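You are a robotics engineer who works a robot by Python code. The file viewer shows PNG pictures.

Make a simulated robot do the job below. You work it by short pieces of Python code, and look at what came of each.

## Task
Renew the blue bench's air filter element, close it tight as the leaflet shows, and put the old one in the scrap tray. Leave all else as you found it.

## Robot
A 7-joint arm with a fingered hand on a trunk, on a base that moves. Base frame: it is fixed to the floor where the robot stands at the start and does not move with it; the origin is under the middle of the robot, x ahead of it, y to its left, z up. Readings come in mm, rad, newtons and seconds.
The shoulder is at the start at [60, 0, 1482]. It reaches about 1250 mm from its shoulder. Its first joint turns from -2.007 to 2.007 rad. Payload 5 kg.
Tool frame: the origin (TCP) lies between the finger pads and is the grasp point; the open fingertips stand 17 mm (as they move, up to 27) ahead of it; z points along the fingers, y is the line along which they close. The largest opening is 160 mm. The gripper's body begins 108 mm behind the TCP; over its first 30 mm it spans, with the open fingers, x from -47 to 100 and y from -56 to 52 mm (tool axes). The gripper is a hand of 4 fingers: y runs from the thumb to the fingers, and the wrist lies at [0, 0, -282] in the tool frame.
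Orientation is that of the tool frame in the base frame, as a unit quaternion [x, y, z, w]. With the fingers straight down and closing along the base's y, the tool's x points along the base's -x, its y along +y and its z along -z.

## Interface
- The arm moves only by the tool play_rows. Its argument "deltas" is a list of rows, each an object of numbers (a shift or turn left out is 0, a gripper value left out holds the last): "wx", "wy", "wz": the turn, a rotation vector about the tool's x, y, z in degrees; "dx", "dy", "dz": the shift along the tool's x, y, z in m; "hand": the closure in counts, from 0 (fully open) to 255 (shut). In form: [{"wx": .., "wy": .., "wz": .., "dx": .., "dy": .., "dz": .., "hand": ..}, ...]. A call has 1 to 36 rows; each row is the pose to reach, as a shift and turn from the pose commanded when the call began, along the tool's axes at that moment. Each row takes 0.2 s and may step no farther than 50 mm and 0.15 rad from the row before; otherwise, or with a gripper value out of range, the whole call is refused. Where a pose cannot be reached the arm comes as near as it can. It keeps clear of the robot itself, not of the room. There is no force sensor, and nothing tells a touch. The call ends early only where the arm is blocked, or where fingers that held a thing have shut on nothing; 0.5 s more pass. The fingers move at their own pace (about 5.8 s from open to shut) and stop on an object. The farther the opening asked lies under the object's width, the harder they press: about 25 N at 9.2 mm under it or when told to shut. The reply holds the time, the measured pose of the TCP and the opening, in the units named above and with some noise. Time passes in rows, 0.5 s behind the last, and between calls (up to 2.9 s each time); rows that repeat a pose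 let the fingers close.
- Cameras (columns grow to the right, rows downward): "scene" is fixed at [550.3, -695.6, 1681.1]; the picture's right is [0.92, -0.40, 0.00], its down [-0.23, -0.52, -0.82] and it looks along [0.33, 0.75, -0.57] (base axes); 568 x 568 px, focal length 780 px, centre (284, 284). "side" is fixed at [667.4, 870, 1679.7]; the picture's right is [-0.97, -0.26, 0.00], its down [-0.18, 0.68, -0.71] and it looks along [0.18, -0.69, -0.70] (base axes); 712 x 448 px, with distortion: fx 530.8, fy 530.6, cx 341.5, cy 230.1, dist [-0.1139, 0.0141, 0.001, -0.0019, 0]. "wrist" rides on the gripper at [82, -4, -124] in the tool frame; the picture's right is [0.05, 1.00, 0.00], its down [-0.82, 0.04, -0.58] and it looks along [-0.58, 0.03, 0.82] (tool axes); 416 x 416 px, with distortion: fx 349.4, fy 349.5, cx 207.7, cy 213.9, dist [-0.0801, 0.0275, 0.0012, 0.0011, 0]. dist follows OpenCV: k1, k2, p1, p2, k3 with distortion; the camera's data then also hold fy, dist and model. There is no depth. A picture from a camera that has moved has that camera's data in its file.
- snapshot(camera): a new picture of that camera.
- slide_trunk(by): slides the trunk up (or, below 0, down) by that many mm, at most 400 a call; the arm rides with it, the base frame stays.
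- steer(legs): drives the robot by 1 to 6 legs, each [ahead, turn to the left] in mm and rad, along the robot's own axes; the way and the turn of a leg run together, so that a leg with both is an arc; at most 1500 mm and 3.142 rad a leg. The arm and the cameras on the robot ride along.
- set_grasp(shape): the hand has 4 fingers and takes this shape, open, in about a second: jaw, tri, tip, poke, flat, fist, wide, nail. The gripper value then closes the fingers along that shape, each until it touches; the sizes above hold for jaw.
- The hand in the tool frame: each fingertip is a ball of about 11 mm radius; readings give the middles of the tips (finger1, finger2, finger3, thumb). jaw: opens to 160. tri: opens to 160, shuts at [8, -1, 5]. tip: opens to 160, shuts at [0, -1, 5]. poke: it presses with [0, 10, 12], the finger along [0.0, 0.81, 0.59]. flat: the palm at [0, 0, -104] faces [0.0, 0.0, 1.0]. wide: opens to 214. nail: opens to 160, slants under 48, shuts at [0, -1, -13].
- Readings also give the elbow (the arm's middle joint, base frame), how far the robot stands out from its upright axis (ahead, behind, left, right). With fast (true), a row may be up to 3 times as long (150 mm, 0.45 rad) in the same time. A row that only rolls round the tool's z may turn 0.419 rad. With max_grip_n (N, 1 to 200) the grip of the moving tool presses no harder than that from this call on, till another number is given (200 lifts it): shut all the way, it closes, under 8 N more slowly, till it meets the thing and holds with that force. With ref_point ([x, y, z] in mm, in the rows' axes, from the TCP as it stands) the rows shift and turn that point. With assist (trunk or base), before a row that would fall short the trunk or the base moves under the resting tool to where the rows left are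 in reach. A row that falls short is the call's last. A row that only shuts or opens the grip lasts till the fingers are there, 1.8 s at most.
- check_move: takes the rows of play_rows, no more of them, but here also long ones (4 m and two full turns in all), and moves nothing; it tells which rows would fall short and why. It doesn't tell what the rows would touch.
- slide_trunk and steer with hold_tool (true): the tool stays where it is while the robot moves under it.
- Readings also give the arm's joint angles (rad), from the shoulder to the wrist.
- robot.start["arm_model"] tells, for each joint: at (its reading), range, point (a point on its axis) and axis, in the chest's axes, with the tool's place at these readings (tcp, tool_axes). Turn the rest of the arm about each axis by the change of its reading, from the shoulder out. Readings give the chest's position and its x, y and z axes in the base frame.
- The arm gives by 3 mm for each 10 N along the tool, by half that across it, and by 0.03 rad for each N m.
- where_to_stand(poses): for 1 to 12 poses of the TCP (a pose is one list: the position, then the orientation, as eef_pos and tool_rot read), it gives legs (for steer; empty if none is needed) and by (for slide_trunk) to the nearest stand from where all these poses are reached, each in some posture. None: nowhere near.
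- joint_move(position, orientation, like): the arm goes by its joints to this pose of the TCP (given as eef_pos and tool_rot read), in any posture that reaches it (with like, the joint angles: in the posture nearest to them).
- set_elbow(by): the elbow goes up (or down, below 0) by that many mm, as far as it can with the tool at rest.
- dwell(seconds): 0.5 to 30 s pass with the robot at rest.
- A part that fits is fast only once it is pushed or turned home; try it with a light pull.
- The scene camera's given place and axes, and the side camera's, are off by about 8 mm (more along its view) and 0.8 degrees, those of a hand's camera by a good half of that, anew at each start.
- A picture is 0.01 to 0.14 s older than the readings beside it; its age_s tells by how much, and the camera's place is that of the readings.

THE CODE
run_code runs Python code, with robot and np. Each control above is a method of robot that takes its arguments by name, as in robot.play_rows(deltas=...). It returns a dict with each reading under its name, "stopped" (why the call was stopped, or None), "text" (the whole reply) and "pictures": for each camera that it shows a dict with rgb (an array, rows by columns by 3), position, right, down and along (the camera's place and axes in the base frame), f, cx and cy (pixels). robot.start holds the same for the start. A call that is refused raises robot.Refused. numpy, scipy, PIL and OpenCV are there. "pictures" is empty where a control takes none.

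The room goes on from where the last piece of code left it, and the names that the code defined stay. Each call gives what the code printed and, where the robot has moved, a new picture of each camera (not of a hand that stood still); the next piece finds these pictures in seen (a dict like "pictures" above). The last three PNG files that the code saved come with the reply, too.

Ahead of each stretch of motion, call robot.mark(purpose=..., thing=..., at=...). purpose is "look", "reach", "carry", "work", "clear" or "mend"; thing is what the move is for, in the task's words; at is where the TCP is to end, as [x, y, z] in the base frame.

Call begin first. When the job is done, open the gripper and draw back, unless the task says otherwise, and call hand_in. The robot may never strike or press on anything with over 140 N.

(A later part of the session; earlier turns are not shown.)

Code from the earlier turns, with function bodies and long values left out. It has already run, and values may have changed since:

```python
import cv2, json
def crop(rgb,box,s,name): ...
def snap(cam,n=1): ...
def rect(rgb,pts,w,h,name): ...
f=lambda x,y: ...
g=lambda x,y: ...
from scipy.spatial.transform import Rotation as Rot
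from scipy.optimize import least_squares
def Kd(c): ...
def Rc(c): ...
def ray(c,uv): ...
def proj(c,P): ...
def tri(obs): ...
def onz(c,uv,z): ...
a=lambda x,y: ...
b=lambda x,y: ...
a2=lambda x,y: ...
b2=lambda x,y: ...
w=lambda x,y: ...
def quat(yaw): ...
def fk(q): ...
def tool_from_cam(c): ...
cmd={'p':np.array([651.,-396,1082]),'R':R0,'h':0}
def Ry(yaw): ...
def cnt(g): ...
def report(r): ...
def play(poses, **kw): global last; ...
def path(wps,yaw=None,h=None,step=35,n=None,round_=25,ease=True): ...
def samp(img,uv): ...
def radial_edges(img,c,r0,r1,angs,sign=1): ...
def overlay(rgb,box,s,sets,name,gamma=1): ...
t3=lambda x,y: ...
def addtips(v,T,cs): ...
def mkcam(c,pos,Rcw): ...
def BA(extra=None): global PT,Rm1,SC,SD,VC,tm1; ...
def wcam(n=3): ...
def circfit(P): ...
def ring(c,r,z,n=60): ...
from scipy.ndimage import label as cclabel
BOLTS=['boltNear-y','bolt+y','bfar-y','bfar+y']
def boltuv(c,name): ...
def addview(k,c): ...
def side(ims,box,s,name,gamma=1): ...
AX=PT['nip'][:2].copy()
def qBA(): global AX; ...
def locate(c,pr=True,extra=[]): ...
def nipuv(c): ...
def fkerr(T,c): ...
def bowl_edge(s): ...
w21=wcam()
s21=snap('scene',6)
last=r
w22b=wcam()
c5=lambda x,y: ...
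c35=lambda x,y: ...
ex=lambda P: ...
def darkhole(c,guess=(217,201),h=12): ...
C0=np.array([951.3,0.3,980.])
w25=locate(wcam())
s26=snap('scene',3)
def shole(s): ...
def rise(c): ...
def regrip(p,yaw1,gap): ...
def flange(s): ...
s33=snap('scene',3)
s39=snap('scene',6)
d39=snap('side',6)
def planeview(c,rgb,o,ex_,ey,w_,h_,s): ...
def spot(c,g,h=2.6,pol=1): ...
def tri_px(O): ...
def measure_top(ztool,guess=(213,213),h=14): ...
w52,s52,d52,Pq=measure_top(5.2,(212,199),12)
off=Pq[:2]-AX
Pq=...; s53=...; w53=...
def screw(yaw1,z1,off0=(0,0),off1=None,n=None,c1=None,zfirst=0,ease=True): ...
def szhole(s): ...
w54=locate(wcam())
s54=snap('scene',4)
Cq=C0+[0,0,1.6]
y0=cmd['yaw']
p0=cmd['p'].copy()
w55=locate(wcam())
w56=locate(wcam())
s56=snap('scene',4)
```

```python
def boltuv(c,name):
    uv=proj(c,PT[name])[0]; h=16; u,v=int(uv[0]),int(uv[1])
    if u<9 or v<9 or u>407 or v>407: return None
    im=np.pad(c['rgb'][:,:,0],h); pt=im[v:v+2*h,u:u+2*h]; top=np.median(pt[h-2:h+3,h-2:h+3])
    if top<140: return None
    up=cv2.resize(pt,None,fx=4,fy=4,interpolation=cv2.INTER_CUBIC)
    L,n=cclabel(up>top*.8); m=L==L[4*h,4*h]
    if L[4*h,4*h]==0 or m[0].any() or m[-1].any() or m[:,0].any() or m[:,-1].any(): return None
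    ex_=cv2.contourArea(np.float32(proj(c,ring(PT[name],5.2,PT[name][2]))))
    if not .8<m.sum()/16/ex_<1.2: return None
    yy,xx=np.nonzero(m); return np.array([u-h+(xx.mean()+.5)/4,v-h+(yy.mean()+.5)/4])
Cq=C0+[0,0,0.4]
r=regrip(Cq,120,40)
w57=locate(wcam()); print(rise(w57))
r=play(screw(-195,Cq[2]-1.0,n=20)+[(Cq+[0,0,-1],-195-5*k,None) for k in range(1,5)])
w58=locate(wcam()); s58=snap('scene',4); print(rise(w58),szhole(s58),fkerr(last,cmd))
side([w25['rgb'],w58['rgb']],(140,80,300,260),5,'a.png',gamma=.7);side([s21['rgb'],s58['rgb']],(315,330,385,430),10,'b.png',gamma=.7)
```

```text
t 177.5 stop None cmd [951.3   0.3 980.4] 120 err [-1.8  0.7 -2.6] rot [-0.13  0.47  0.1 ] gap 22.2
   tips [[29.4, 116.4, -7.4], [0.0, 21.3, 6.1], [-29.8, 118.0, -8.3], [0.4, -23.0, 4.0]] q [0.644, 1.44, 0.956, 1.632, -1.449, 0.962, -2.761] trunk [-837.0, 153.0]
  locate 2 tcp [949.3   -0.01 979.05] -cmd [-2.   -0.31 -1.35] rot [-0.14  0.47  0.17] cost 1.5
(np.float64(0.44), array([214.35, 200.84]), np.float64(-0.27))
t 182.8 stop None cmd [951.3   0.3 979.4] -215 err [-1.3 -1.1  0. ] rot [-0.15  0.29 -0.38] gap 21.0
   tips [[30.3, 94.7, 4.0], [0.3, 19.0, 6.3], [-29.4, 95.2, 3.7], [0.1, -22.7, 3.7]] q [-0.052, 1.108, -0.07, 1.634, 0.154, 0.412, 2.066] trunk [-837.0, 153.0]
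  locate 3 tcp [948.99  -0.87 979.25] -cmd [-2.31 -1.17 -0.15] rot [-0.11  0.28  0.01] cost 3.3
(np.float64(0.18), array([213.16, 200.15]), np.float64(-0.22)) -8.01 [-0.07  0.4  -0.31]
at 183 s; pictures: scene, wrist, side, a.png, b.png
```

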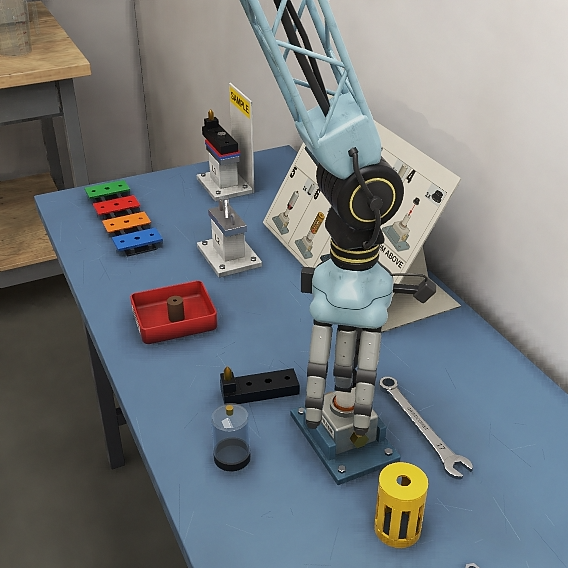

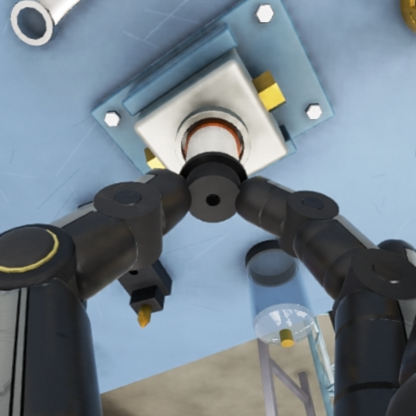

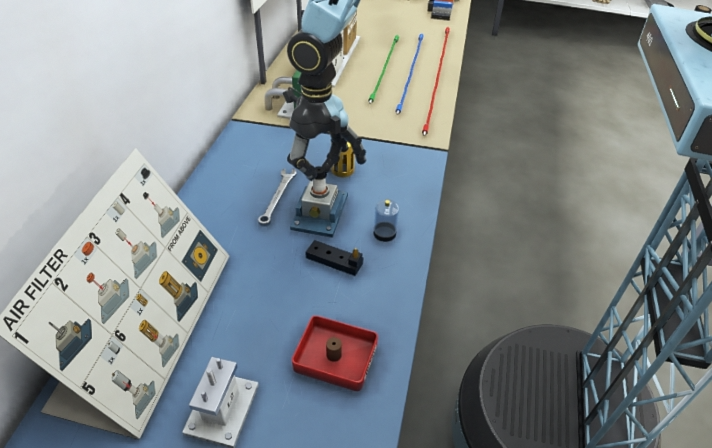

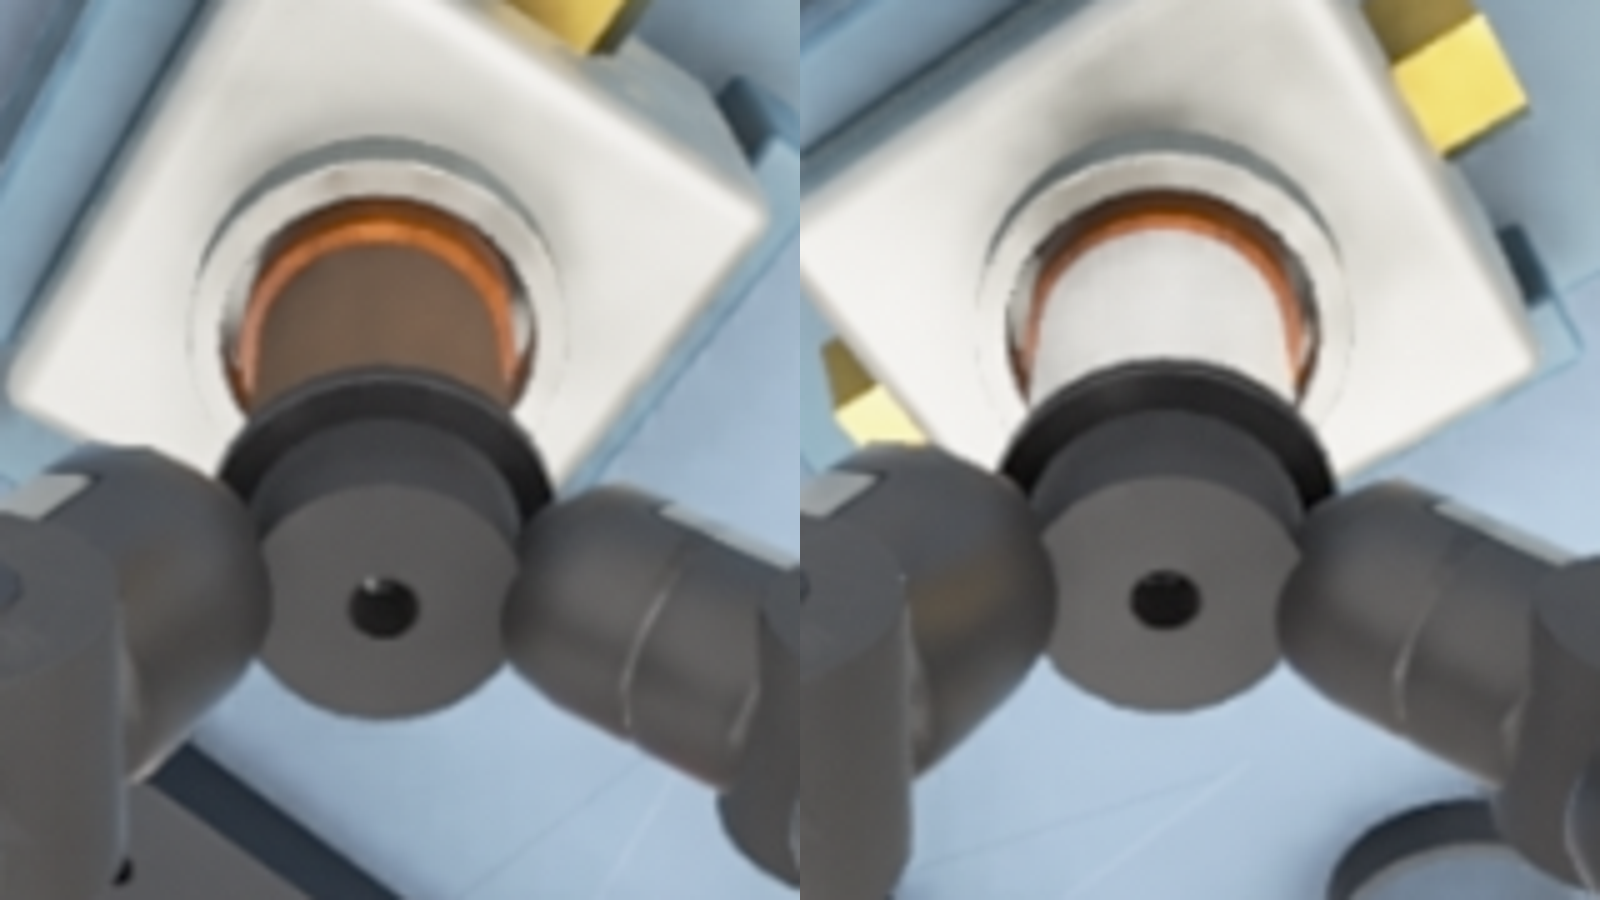

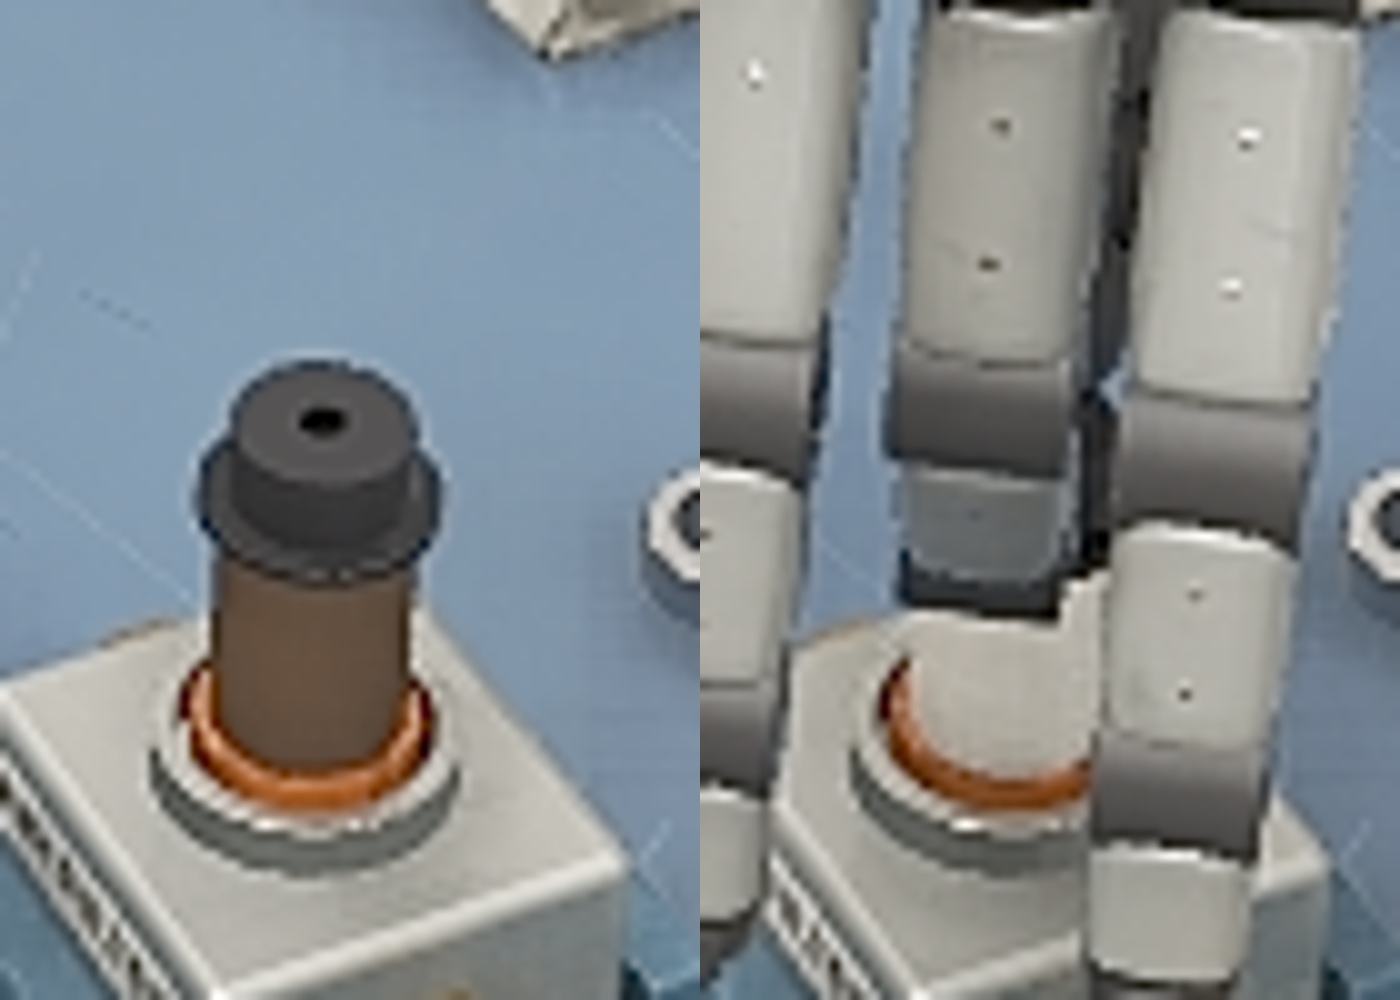

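```python
r=play(screw(-240,cmd['p'][2],n=5,ease=False))
w59=locate(wcam()); s59=snap('scene',4); print(rise(w59),fkerr(last,cmd))
side([w25['rgb'],w59['rgb']],(140,80,300,260),5,'a.png',gamma=.7)
side([w58['rgb'],w59['rgb']],(100,150,340,260),3.3,'b.png',gamma=.7)
```

```text
t 184.1 stop None cmd [951.3   0.3 979.4] -240.0 err [-1.2 -0.7  0. ] rot [-0.14  0.21 -0.26] gap 20.9
   tips [[30.3, 94.7, 4.0], [0.3, 19.0, 6.3], [-29.4, 95.2, 3.7], [-0.4, -21.9, 2.4]] q [-0.105, 1.11, -0.141, 1.634, 0.307, 0.424, 2.382] trunk [-837.0, 153.0]
  locate 2 tcp [948.76  -0.55 979.39] -cmd [-2.54 -0.85 -0.01] rot [-0.12  0.23  0.1 ] cost 2.8
(np.float64(0.16), array([213.59, 200.35]), np.float64(0.63)) [-0.16  0.27 -0.22]
at 184 s; pictures: scene, wrist, side, a.png, b.png
```

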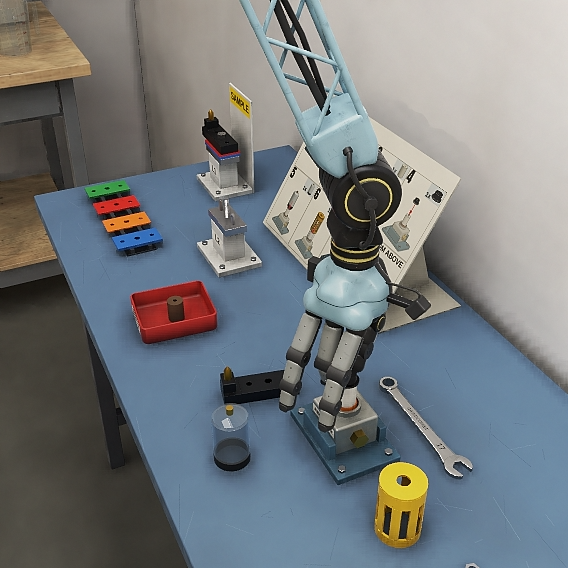

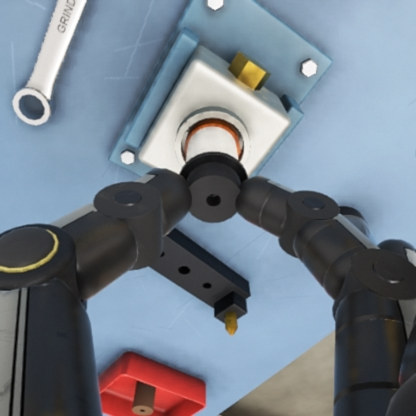

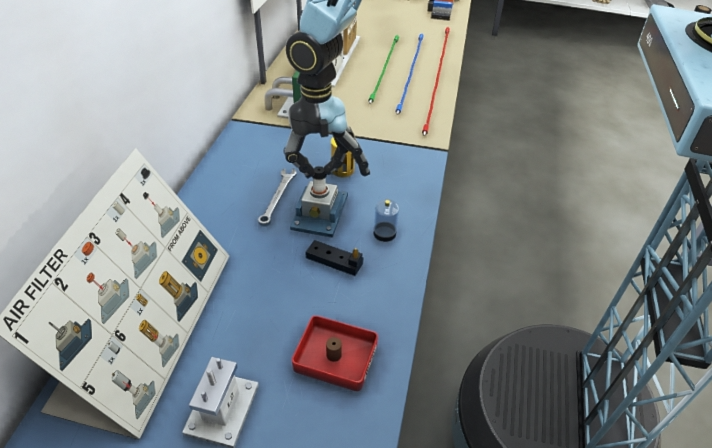

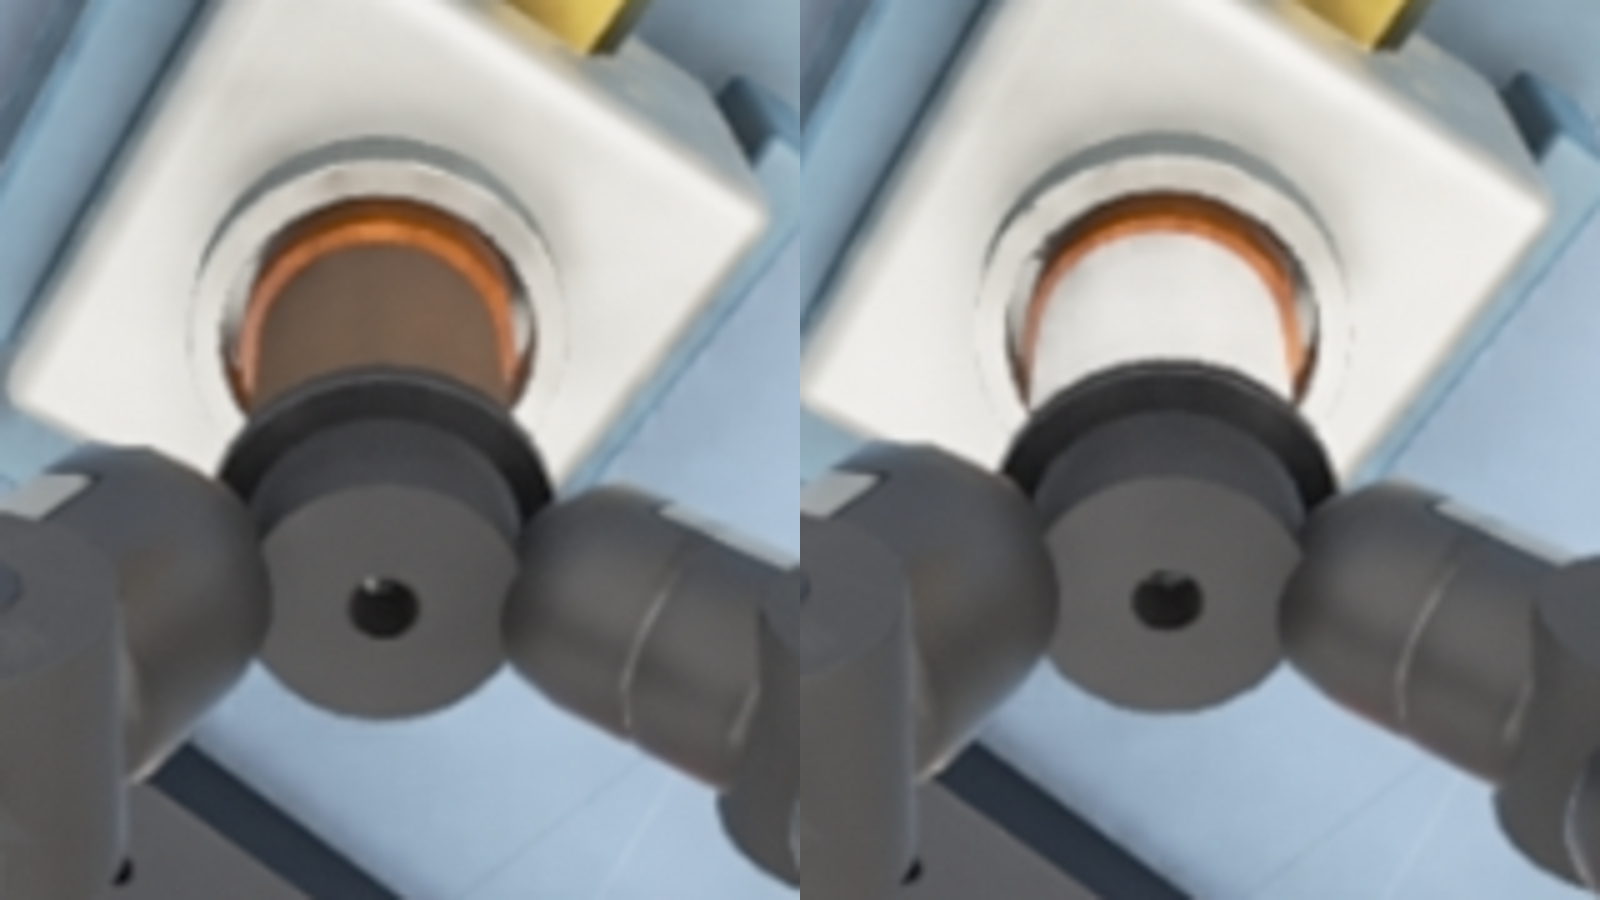

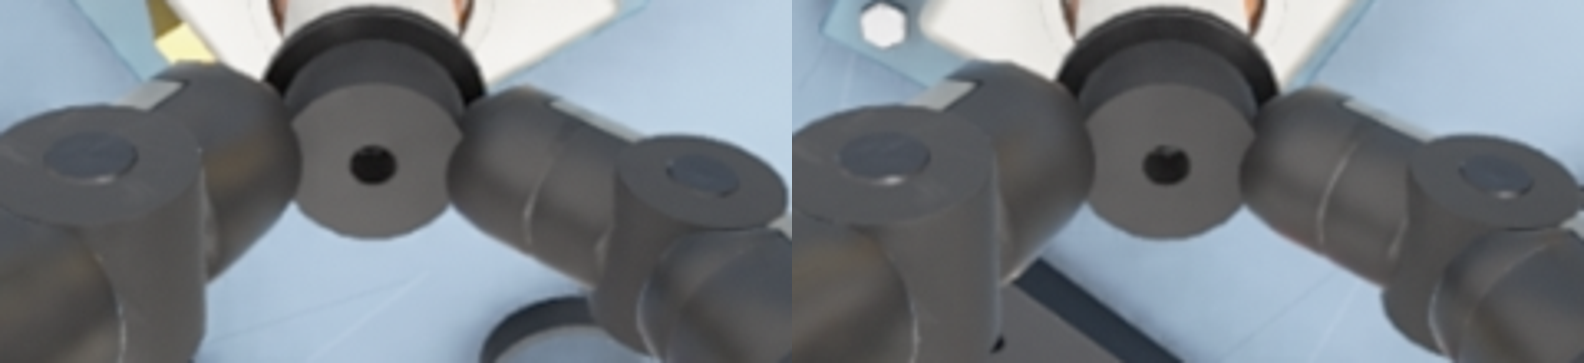

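```python
r=play(screw(-285,cmd['p'][2],n=6,ease=False))
w60=locate(wcam()); s60=snap('scene',8); print(rise(w60),fkerr(last,cmd),szhole(s60)); print(r['text'])
side([w59['rgb'],w60['rgb']],(140,80,300,260),5,'a.png',gamma=.7)
side([s21['rgb'],s26['rgb'],s56['rgb'],s60['rgb']],(332,360,362,396),13,'b.png',gamma=.7)
def shift(a,b,box):
    A=np.float32(a.mean(2)[box[1]:box[3],box[0]:box[2]]);B=np.float32(b.mean(2)[box[1]:box[3],box[0]:box[2]])
    M=np.eye(2,3,dtype=np.float32); cv2.findTransformECC(A,B,M,cv2.MOTION_TRANSLATION,(3,100,1e-6),None,1); return M[:,2]
for wv in (w55,w56,w58,w59,w60): print(shift(w57['rgb'],wv['rgb'],(105,186,150,212)),shift(w57['rgb'],wv['rgb'],(295,194,335,214)))
```

```text
t 185.6 stop None cmd [951.3   0.3 979.4] -285.0 err [-0.8 -0.8  0.1] rot [-0.05  0.25  0.3 ] gap 20.7
   tips [[30.3, 94.7, 4.0], [0.3, 20.1, 5.9], [-29.4, 95.2, 3.7], [-0.4, -21.9, 2.4]] q [-0.274, 1.152, -0.375, 1.635, 0.759, 0.508, 2.82] trunk [-837.0, 153.0]
  locate 2 tcp [949.85   0.27 979.11] -cmd [-1.45 -0.03 -0.29] rot [-0.03  0.24  1.21] cost 15.2
(np.float64(0.1), array([213.8, 200.9]), np.float64(-1.39)) [-0.05  0.1   0.33] -0.27
clock: 185.6
eef_pos: [950.5, -0.5, 979.5]
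tool_rot: [-0.611, 0.792, 0.001, -0.002]
finger_gap: 20.7
shape: tip
fingertips: [[30.3, 94.7, 4.0], [0.3, 20.1, 5.9], [-29.4, 95.2, 3.7], [-0.4, -21.9, 2.4]]
joint angles: [-0.274, 1.152, -0.375, 1.635, 0.759, 0.508, 2.82]
elbow: [720.5, 113.6, 1645.6]
joints allow a turn about the tool's z of: [0.349, -6.283]
trunk travel left (down, up): [-837.0, 153.0]
robot x, y, heading: [207.7, 1.3, 0.005]
stands out: [825.0, 310.0, 350.0, 350.0]
chest position: [204.5, 0.9, 1482.4]
chest axes: [[1.0, -0.0002, 0.0], [0.0002, 1.0, -0.0006], [0.0, 0.0006, 1.0]]
[3.96 0.53] [-0.16  0.07]
[2.13 0.41] [-1.27 -0.09]
[2.79 0.27] [-1.69  0.46]
[2.58 0.41] [-2.15  0.09]
[0.66 0.75] [-2.08 -0.09]
at 186 s; pictures: scene, wrist, side, a.png, b.png
```

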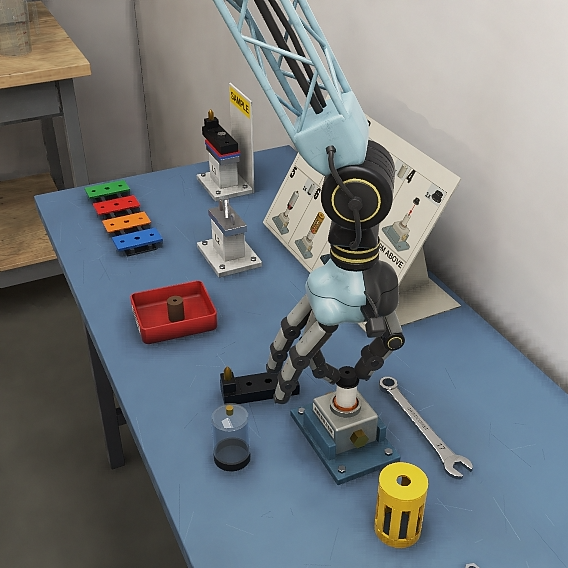

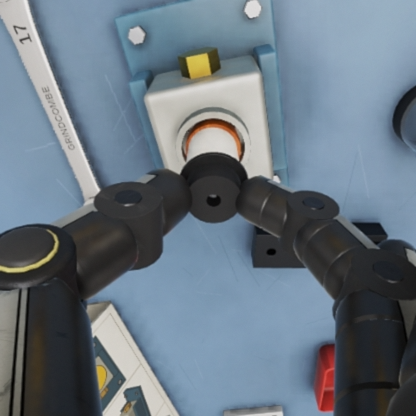

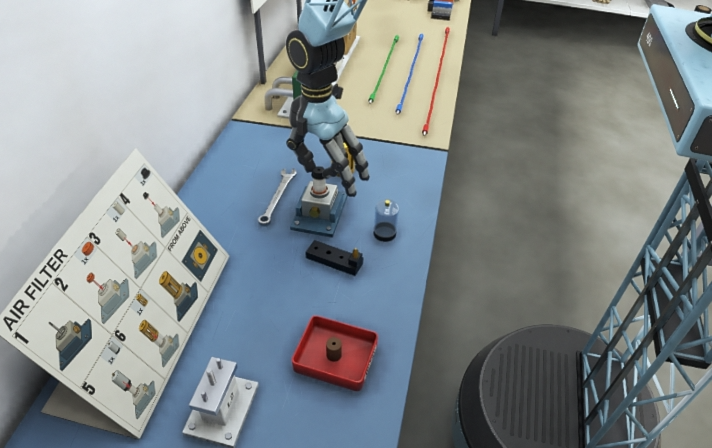

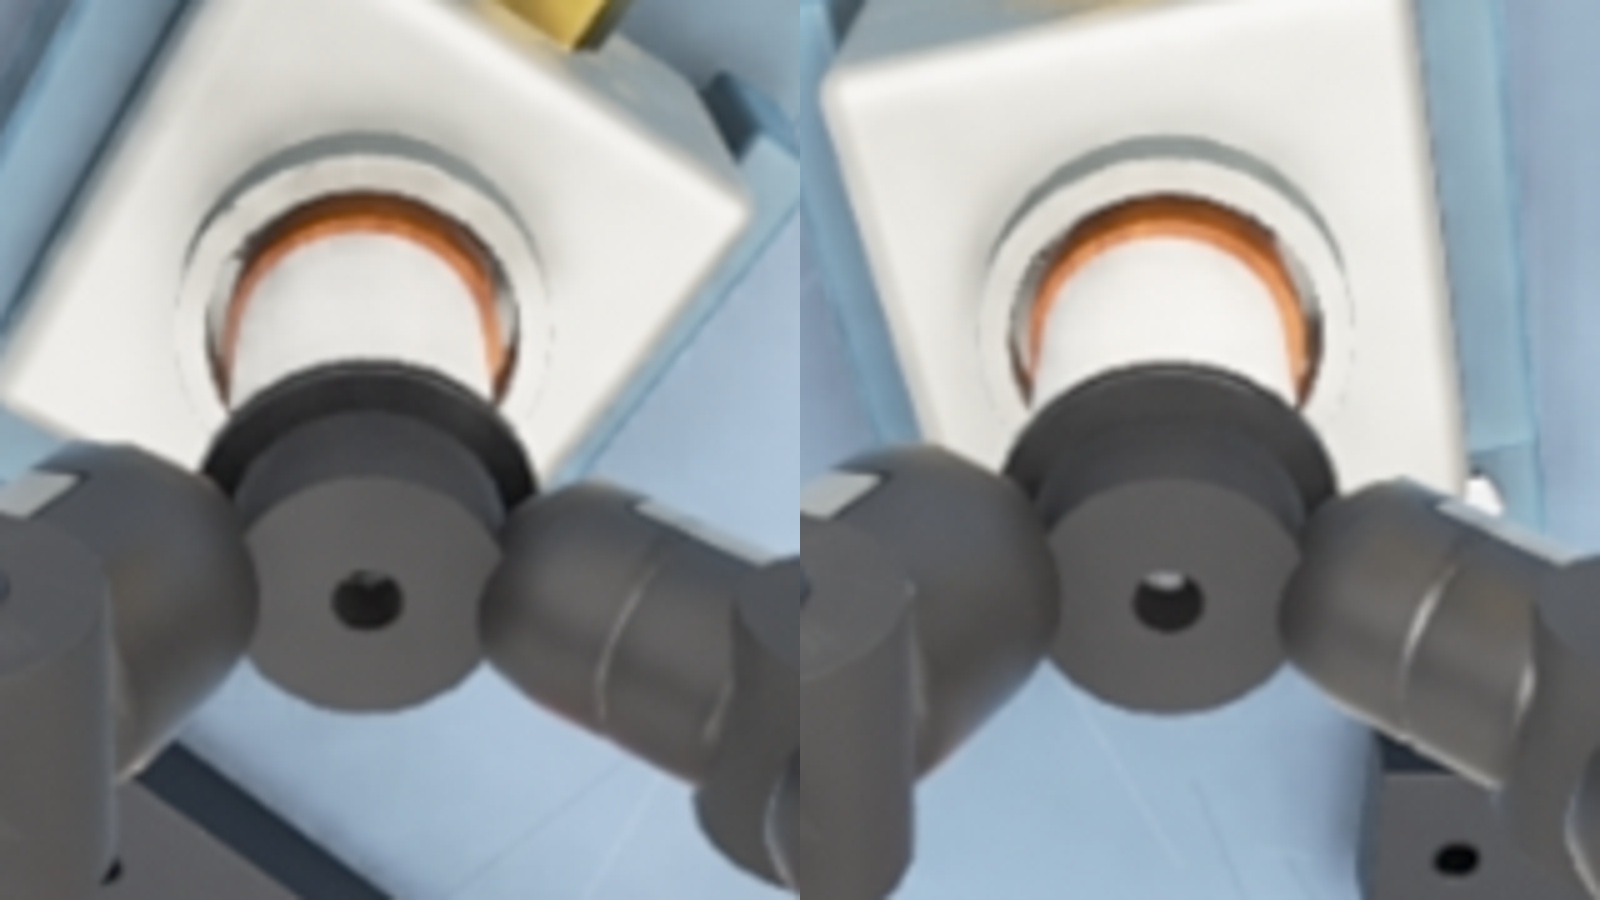

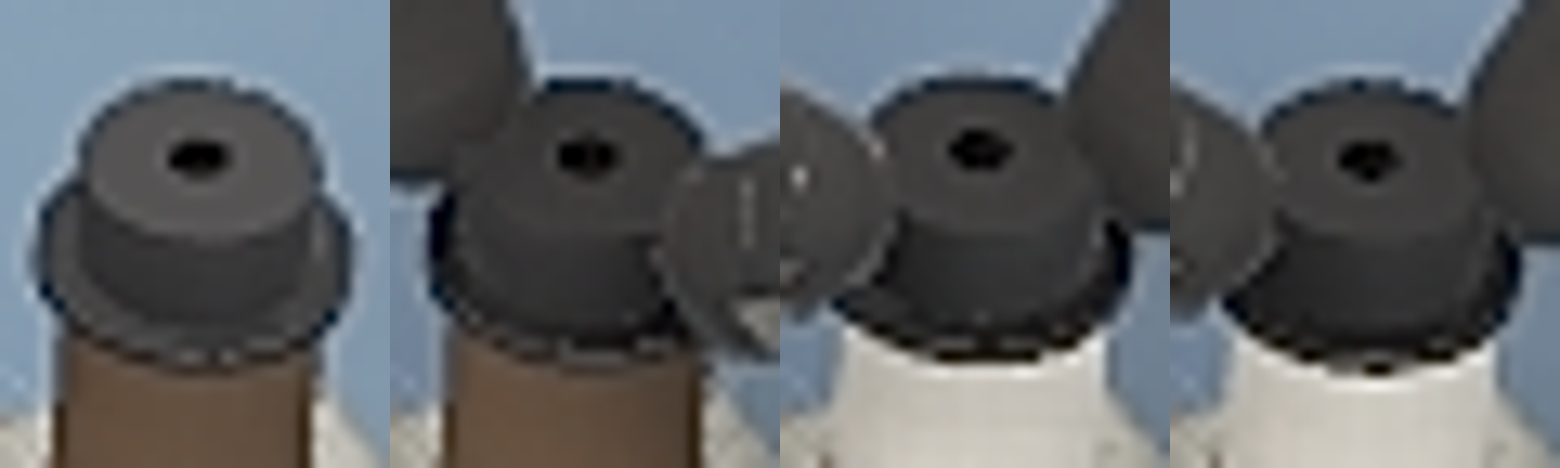

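```python
def yawfit(c):
    T=c['T'];p=np.array(T['eef_pos']);R=Rot.from_quat(T['tool_rot'])
    O=[(PT[n],boltuv(c,n)) for n in BOLTS];O=[o for o in O if o[1] is not None]
    def cam(d):
        Rt=(Rot.from_rotvec(d[3:],degrees=True)*R).as_matrix(); return mkcam(c,p+d[:3]+Rt@tm1,Rt@Rm1)
    hu=darkhole(c)
    s=least_squares(lambda d:np.concatenate([d[:3]/1.5,d[3:]/[.1,.1,2]]+[(proj(cam(d),n)[0]-uv)/.2 for n,uv in O]+[[(proj(cam(d),PT['hole'])[0,0]-hu[0])/.2]]),np.zeros(6))
    return len(O),round((Rot.from_rotvec(s.x[3:],degrees=True)*R*c['cmd']['R'].inv()).as_rotvec(degrees=True)[2],2),round((tool_from_cam(c['raw'])[1]*c['cmd']['R'].inv()).as_rotvec(degrees=True)[2],2),round((R*c['cmd']['R'].inv()).as_rotvec(degrees=True)[2],2),c['raw']['age_s']
w61=locate(wcam(4)); s61=snap('scene',10); print(szhole(s61))
for k in ('w24','w25','w26','w27','w28','w30','w33','w54','w55','w56','w57','w58','w59','w60','w61'): print(k,*yawfit(globals()[k]))
def topedge(s):
    vv=np.arange(361,371,.02); out=[]
    for u in np.arange(344,351.1,.5):
        v=samp(s['rgb'][:,:,2],np.c_[np.full(len(vv),u),vv]); hi=v[:100].mean(); lo=v[370:430].mean(); out.append(vv[np.argmax(v<(hi+lo)/2)])
    return np.mean(out)
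print([round((topedge(s21)-topedge(s))/.56,2) for s in (s26,s33,s53,s54,s56,s60,s61)])
```

```text
locate 2 tcp [949.85   0.27 979.13] -cmd [-1.45 -0.03 -0.27] rot [-0.03  0.24  1.2 ] cost 15.1
-0.26
w24 2 0.14 0.24 0.16 0.134
w25 2 0.13 0.13 0.1 0.124
w26 3 0.16 0.68 0.49 0.115
w27 3 -0.44 0.22 0.24 0.121
w28 2 0.05 0.45 0.25 0.127
w30 2 0.25 0.6 0.51 0.111
w33 2 0.01 0.1 0.1 0.123
w54 2 0.5 -0.0 0.0 0.124
w55 2 -0.0 -0.06 -0.0 0.114
w56 2 0.3 -0.44 -0.41 0.106
w57 2 0.17 0.13 0.1 0.124
w58 3 0.05 -0.24 -0.38 0.102
w59 2 0.19 -0.32 -0.26 0.106
w60 1 1.67 0.38 0.3 0.133
w61 1 1.68 0.38 0.3 0.133
[np.float64(0.24), np.float64(2.25), np.float64(3.49), np.float64(2.21), np.float64(0.65), np.float64(-0.11), np.float64(-0.11)]
at 186 s; pictures: none, as the robot has not moved
```

```python
r=play(screw(-297,cmd['p'][2],n=4,ease=False))
w62=locate(wcam()); s62=snap('scene',10); print(yawfit(w62),szhole(s62),(topedge(s21)-topedge(s62))/.56)
side([s21['rgb'],s61['rgb'],s62['rgb']],(332,360,362,396),15,'b.png',gamma=.7)
# bowl and guard positions from the fixed cameras
d62=snap('side',4)
crop(s39['rgb'],(200,390,270,480),10,'a.png'); crop(d39['rgb'],(320,120,410,250),8,'c.png')
```

```text
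t 186.7 stop None cmd [951.3   0.3 979.4] -297.0 err [-0.8 -0.7  0.1] rot [-0.1  -0.06  0.44] gap 20.7
   tips [[30.3, 94.7, 4.0], [0.3, 20.1, 5.9], [-29.4, 95.2, 3.7], [-0.4, -21.9, 2.4]] q [-0.367, 1.192, -0.504, 1.635, 0.955, 0.583, 2.902] trunk [-837.0, 153.0]
  locate 2 tcp [949.01   0.64 979.3 ] -cmd [-2.29  0.34 -0.1 ] rot [-0.08 -0.03  0.54] cost 1.9
(2, np.float64(0.58), np.float64(0.44), np.float64(0.44), 0.11) -0.3 -0.19761904761890847
at 187 s; pictures: scene, wrist, side, b.png, a.png, c.png
```

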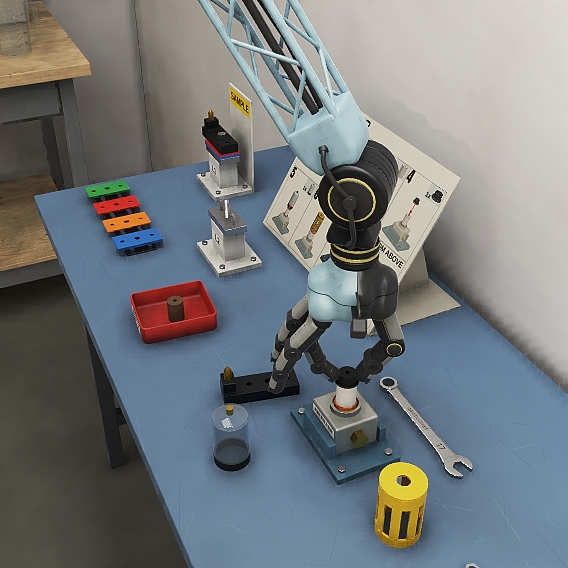

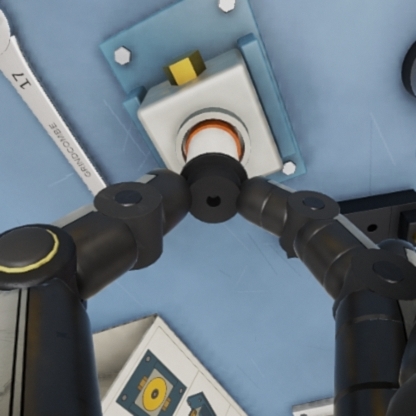

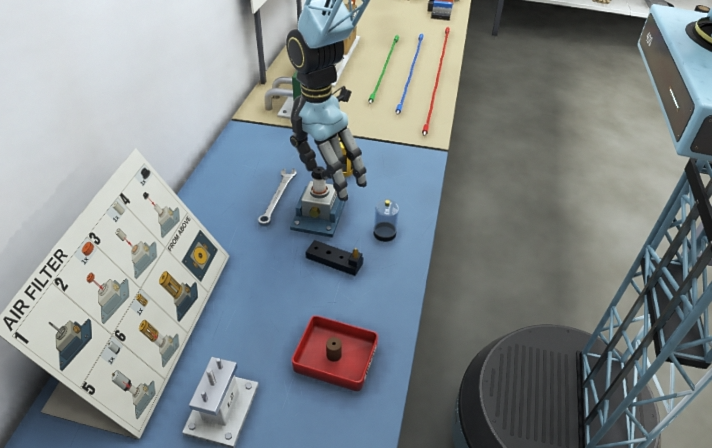

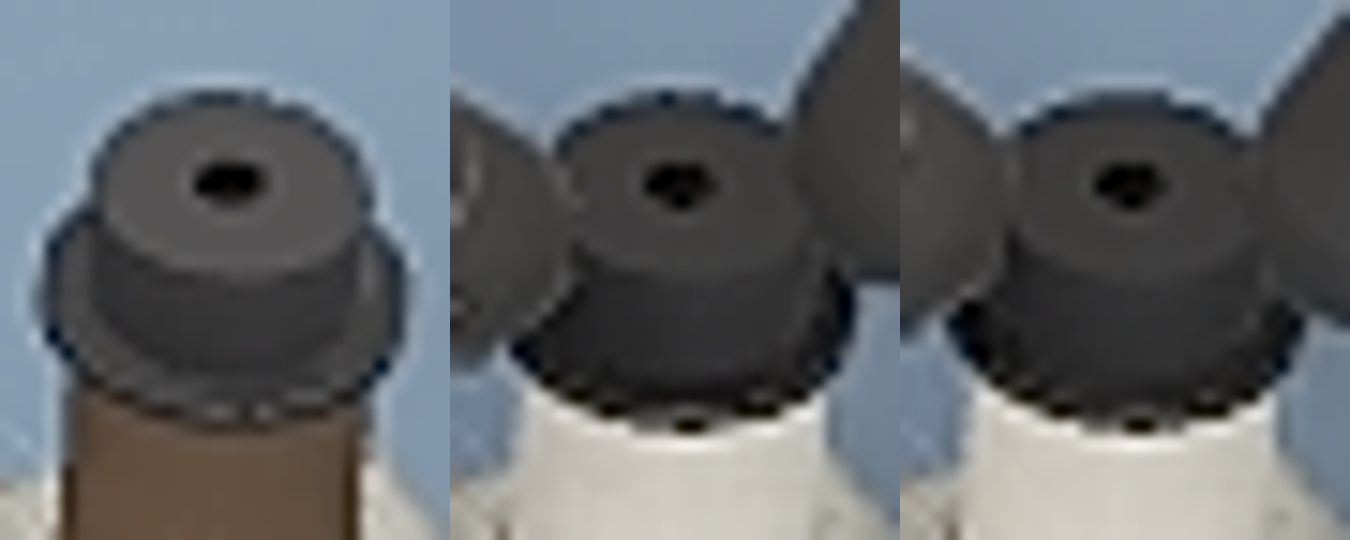

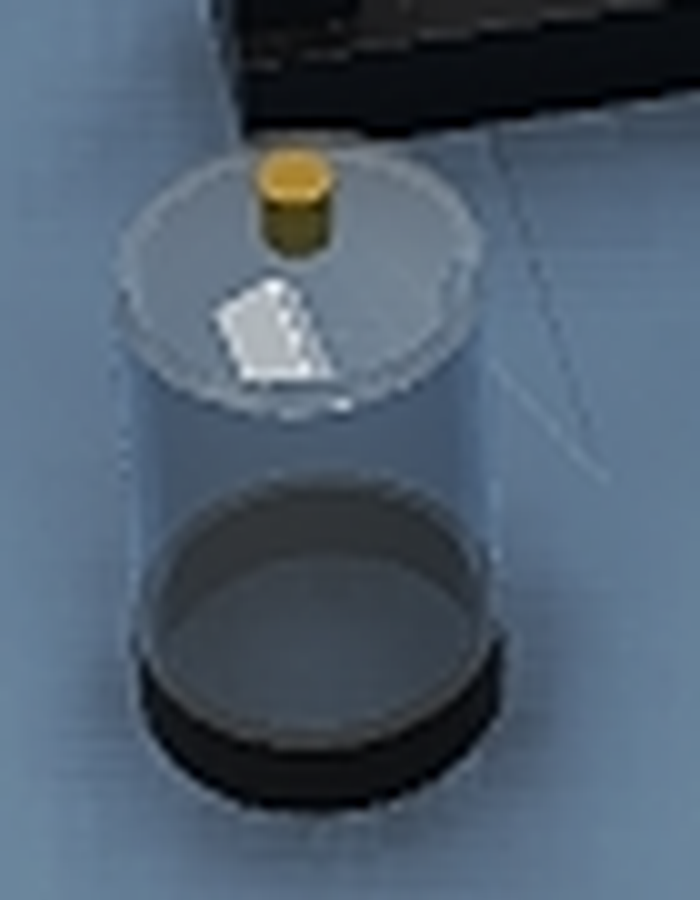

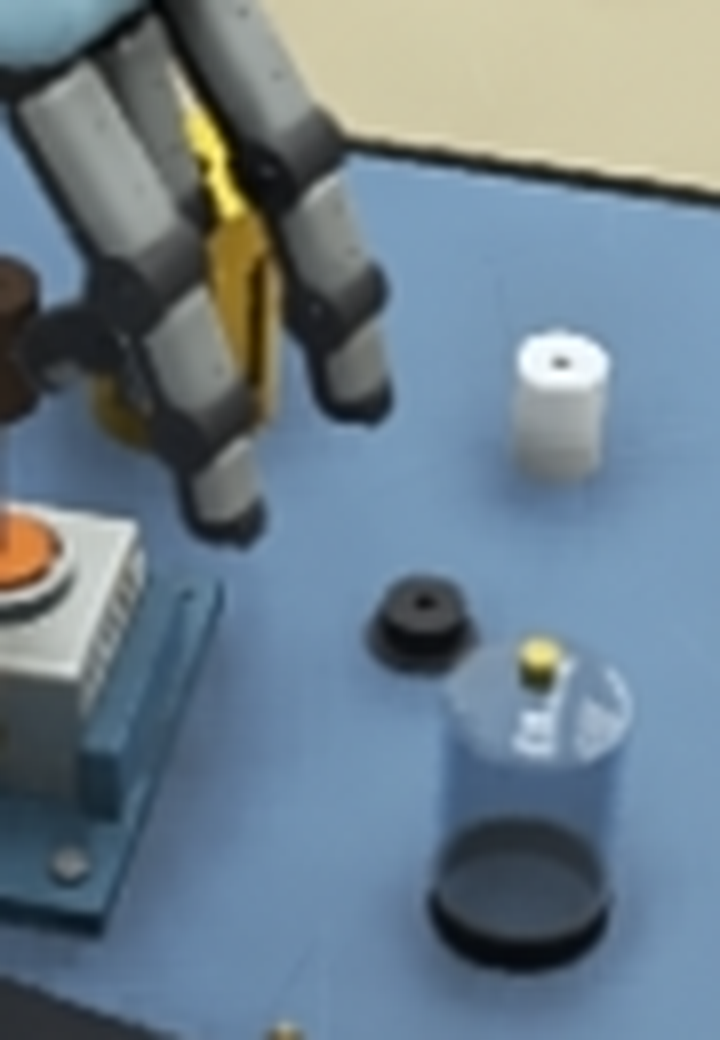

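```python
NB,e=tri_px([(SC,(229.5,407.8),.2),(SD,(320+541/8,120+655/8),.3)]); print(NB,e)
print(onz(w22b,t3(647,732),NB[2]))
robot.mark(purpose='clear',thing='black baffle',at=list(cmd['p']))
r=play([(cmd['p'],cmd['yaw'],cnt(44))])
r=robot.set_grasp(shape='jaw'); last=r; report(r); cmd['h']=0
GB=np.array([NB[0]+.9,NB[1],920.8])
robot.mark(purpose='reach',thing='bowl',at=list(GB))
P=path([[951.3,0.3,1022],[GB[0],GB[1],1005],GB],yaw=-90,h=cnt(66),n=25,round_=35,ease=False)
r=play(P)
w63=wcam(4); s63=snap('scene',10); print(nipuv(w63),szhole(s63),(topedge(s21)-topedge(s63))/.56)
side([s21['rgb'],s63['rgb']],(315,330,385,430),10,'b.png',gamma=.7)
```

```text
[790.04  29.41 945.66] [-0.28  0.12 -0.67 -0.29]
[788.53  30.39 945.66]
t 188.4 stop None cmd [951.3   0.3 979.4] -297.0 err [-1.2  0.3 -1.1] rot [-0.2  -0.12 -0.07] gap 44.4
   tips [[29.8, 124.1, -14.1], [0.4, 32.7, 6.1], [-29.4, 123.6, -14.2], [-0.4, -34.8, 3.6]] q [-0.367, 1.192, -0.504, 1.637, 0.956, 0.578, 2.906] trunk [-837.0, 153.0]
t 189.3 stop None cmd [951.3   0.3 979.4] -297.0 err [-1.2  0.3 -1.1] rot [-0.2  -0.12 -0.07] gap 158.8
   tips [[30.1, 92.2, 5.8], [-0.4, 87.4, 7.1], [-29.6, 92.8, 5.6], [0.2, -89.1, 4.1]] q [-0.367, 1.192, -0.504, 1.637, 0.956, 0.578, 2.906] trunk [-837.0, 153.0]
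t 194.8 stop None cmd [790.94  29.41 920.8 ] -90.0 err [-0.14 -1.81 -2.4 ] rot [-0.24  0.08 -0.08] gap 66.0
   tips [[29.6, 43.1, 6.2], [-0.4, 43.1, 6.3], [-29.7, 43.0, 5.0], [0.2, -45.4, 3.9]] q [-0.04, 1.122, 0.016, 1.986, -0.442, 0.04, 0.485] trunk [-837.0, 153.0]
[209.07 226.26 258.  ] -0.08 0.0071428571427897426
at 195 s; pictures: scene, wrist, side, b.png
```

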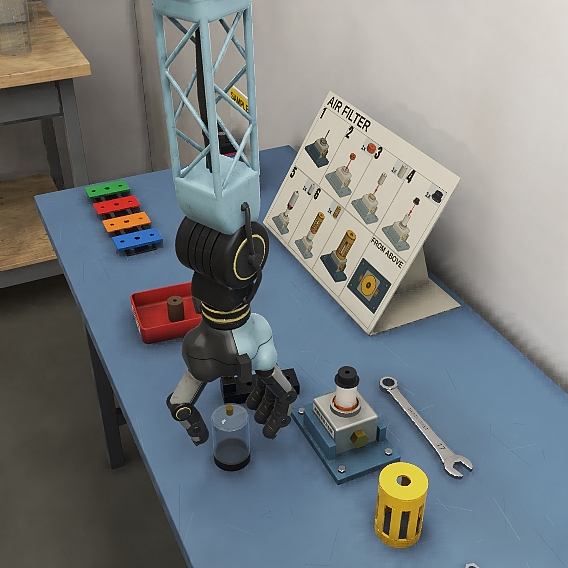

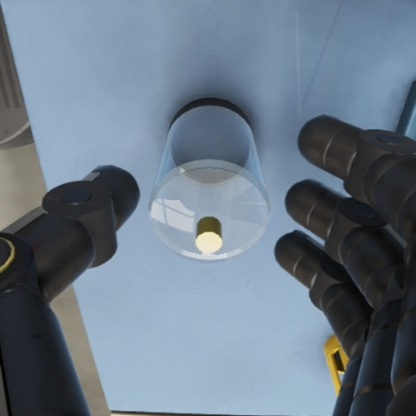

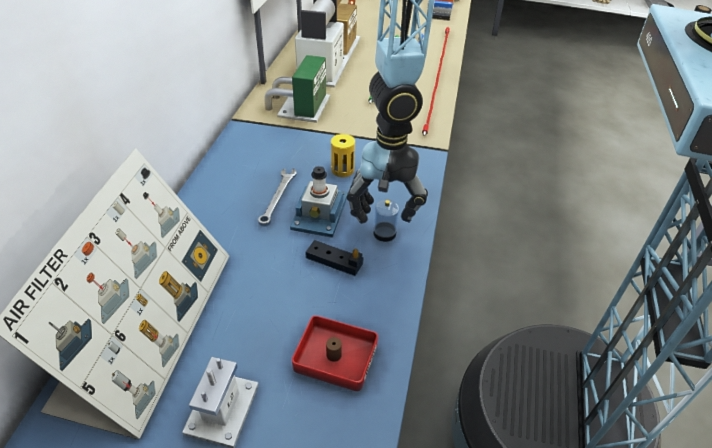

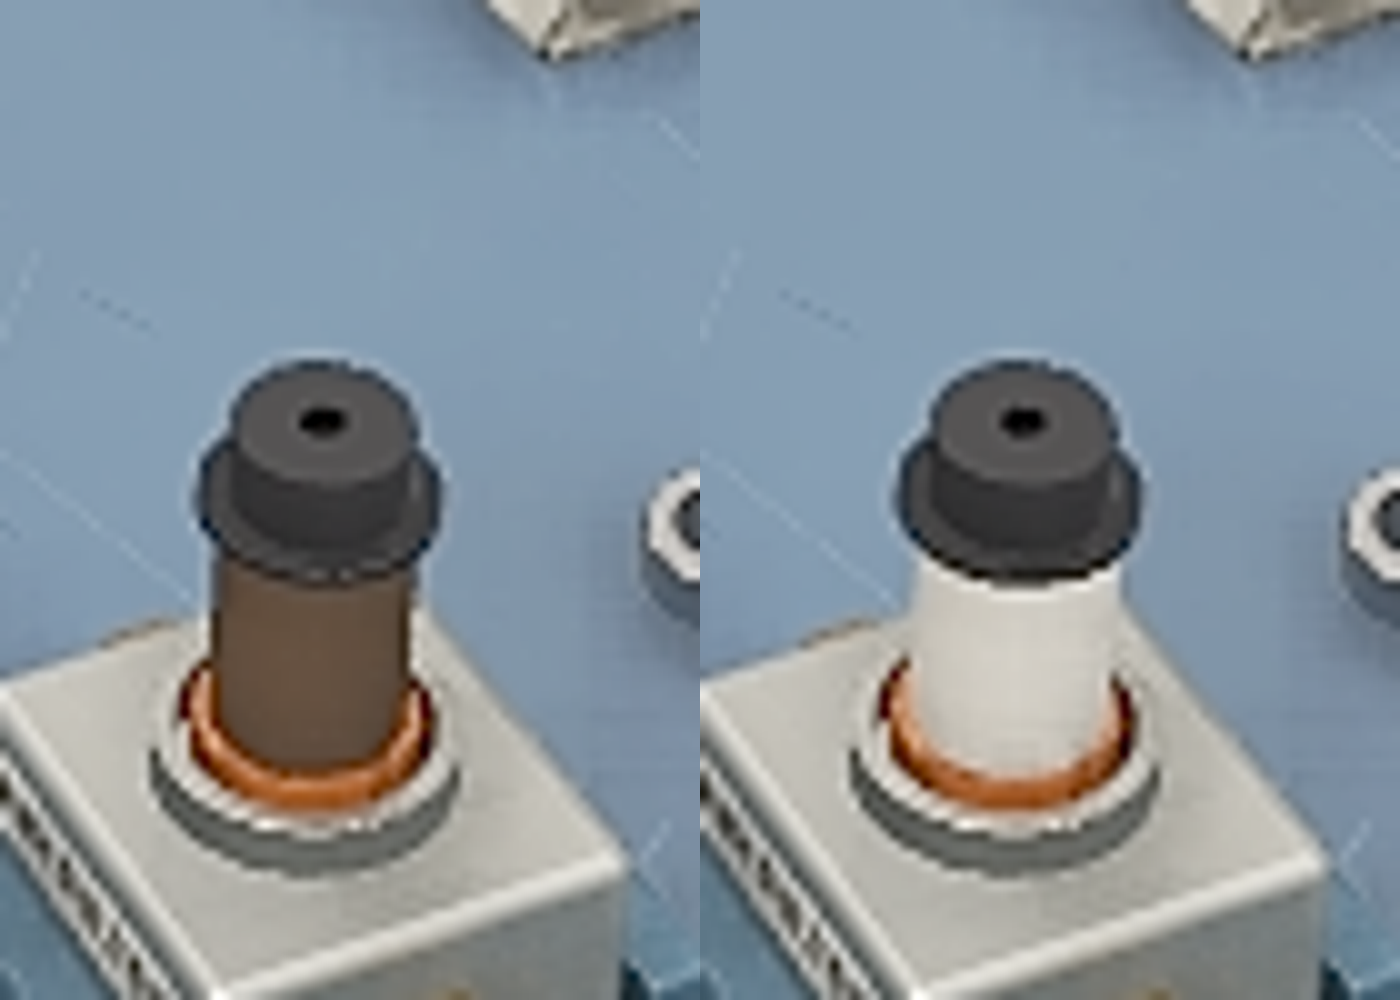

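```python
GB=cmd['p']+[-1.8,0.3,0]
r=play([(GB,-90,255),(GB,-90,255)],max_grip_n=20)
w64=wcam(4); print(nipuv(w64))
side([w21['rgb'],w64['rgb']],(110,30,330,290),3.5,'a.png')
P=[(GB+[0,0,5],-90,None)]
cmd0=dict(cmd); cmd['p']=GB+[0,0,5]
P+=path([[GB[0],GB[1],1040],[951,0.3,1085],[951,0.3,1056]],yaw=110,n=25,round_=50,ease=False)
cmd.update(cmd0)
def rows_of(poses):
    rows=[]
    for p,yaw,h in poses:
        d=cmd['R'].inv().apply(np.array(p,float)-cmd['p'])/1000
        rows.append(dict(dx=float(d[0]),dy=float(d[1]),dz=float(d[2]),wz=float(-(yaw-cmd['yaw']))))
    return rows
print(np.array([np.r_[p,y] for p,y,_ in P]))
print(robot.check_move(deltas=rows_of(P))['text'])
```

```text
t 195.7 stop None cmd [789.14  29.71 920.8 ] -90 err [ 0.36  0.09 -0.1 ] rot [ 0.    0.   -0.16] gap 47.9
   tips [[30.4, 34.2, 7.6], [-0.4, 35.0, 7.1], [-29.9, 34.6, 6.1], [0.5, -37.6, 3.9]] q [-0.045, 1.119, 0.014, 1.991, -0.436, 0.035, 0.489] trunk [-837.0, 153.0]
[214.04 226.9  257.  ]
[[ 789.14   29.71  925.8   -90.  ]
 [ 789.14   29.71  937.52  -82.  ]
 [ 789.14   29.71  949.24  -74.  ]
 [ 789.14   29.71  960.96  -66.  ]
 [ 789.14   29.71  972.69  -58.  ]
 [ 789.14   29.71  984.41  -50.  ]
 [ 789.52   29.64  996.12  -42.  ]
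 [ 791.07   29.36 1007.7   -34.  ]
 [ 794.48   28.74 1018.86  -26.  ]
 [ 799.97   27.74 1029.12  -18.  ]
 [ 807.51   26.37 1037.95  -10.  ]
 [ 816.83   24.68 1044.82   -2.  ]
 [ 827.2    22.79 1049.92    6.  ]
 [ 838.14   20.8  1053.62   14.  ]
 [ 849.26   18.78 1056.72   22.  ]
 [ 860.39   16.76 1059.81   30.  ]
 [ 871.51   14.74 1062.9    38.  ]
 [ 882.63   12.72 1065.99   46.  ]
 [ 893.76   10.7  1069.09   54.  ]
 [ 904.88    8.68 1072.18   62.  ]
 [ 916.01    6.66 1075.27   70.  ]
 [ 927.13    4.64 1078.36   78.  ]
 [ 938.27    2.61 1081.39   86.  ]
 [ 948.86    0.69 1079.02   94.  ]
 [ 951.      0.3  1067.72  102.  ]
 [ 951.      0.3  1056.    110.  ]]
every row is in reach
fingertips at the last pose, as now bent (base frame): [[928.0, -40.0, 1048.0], [917.0, -12.0, 1048.0], [908.0, 17.0, 1049.0], [986.0, 13.0, 1051.0]]
at 196 s; pictures: scene, wrist, side, a.png
```

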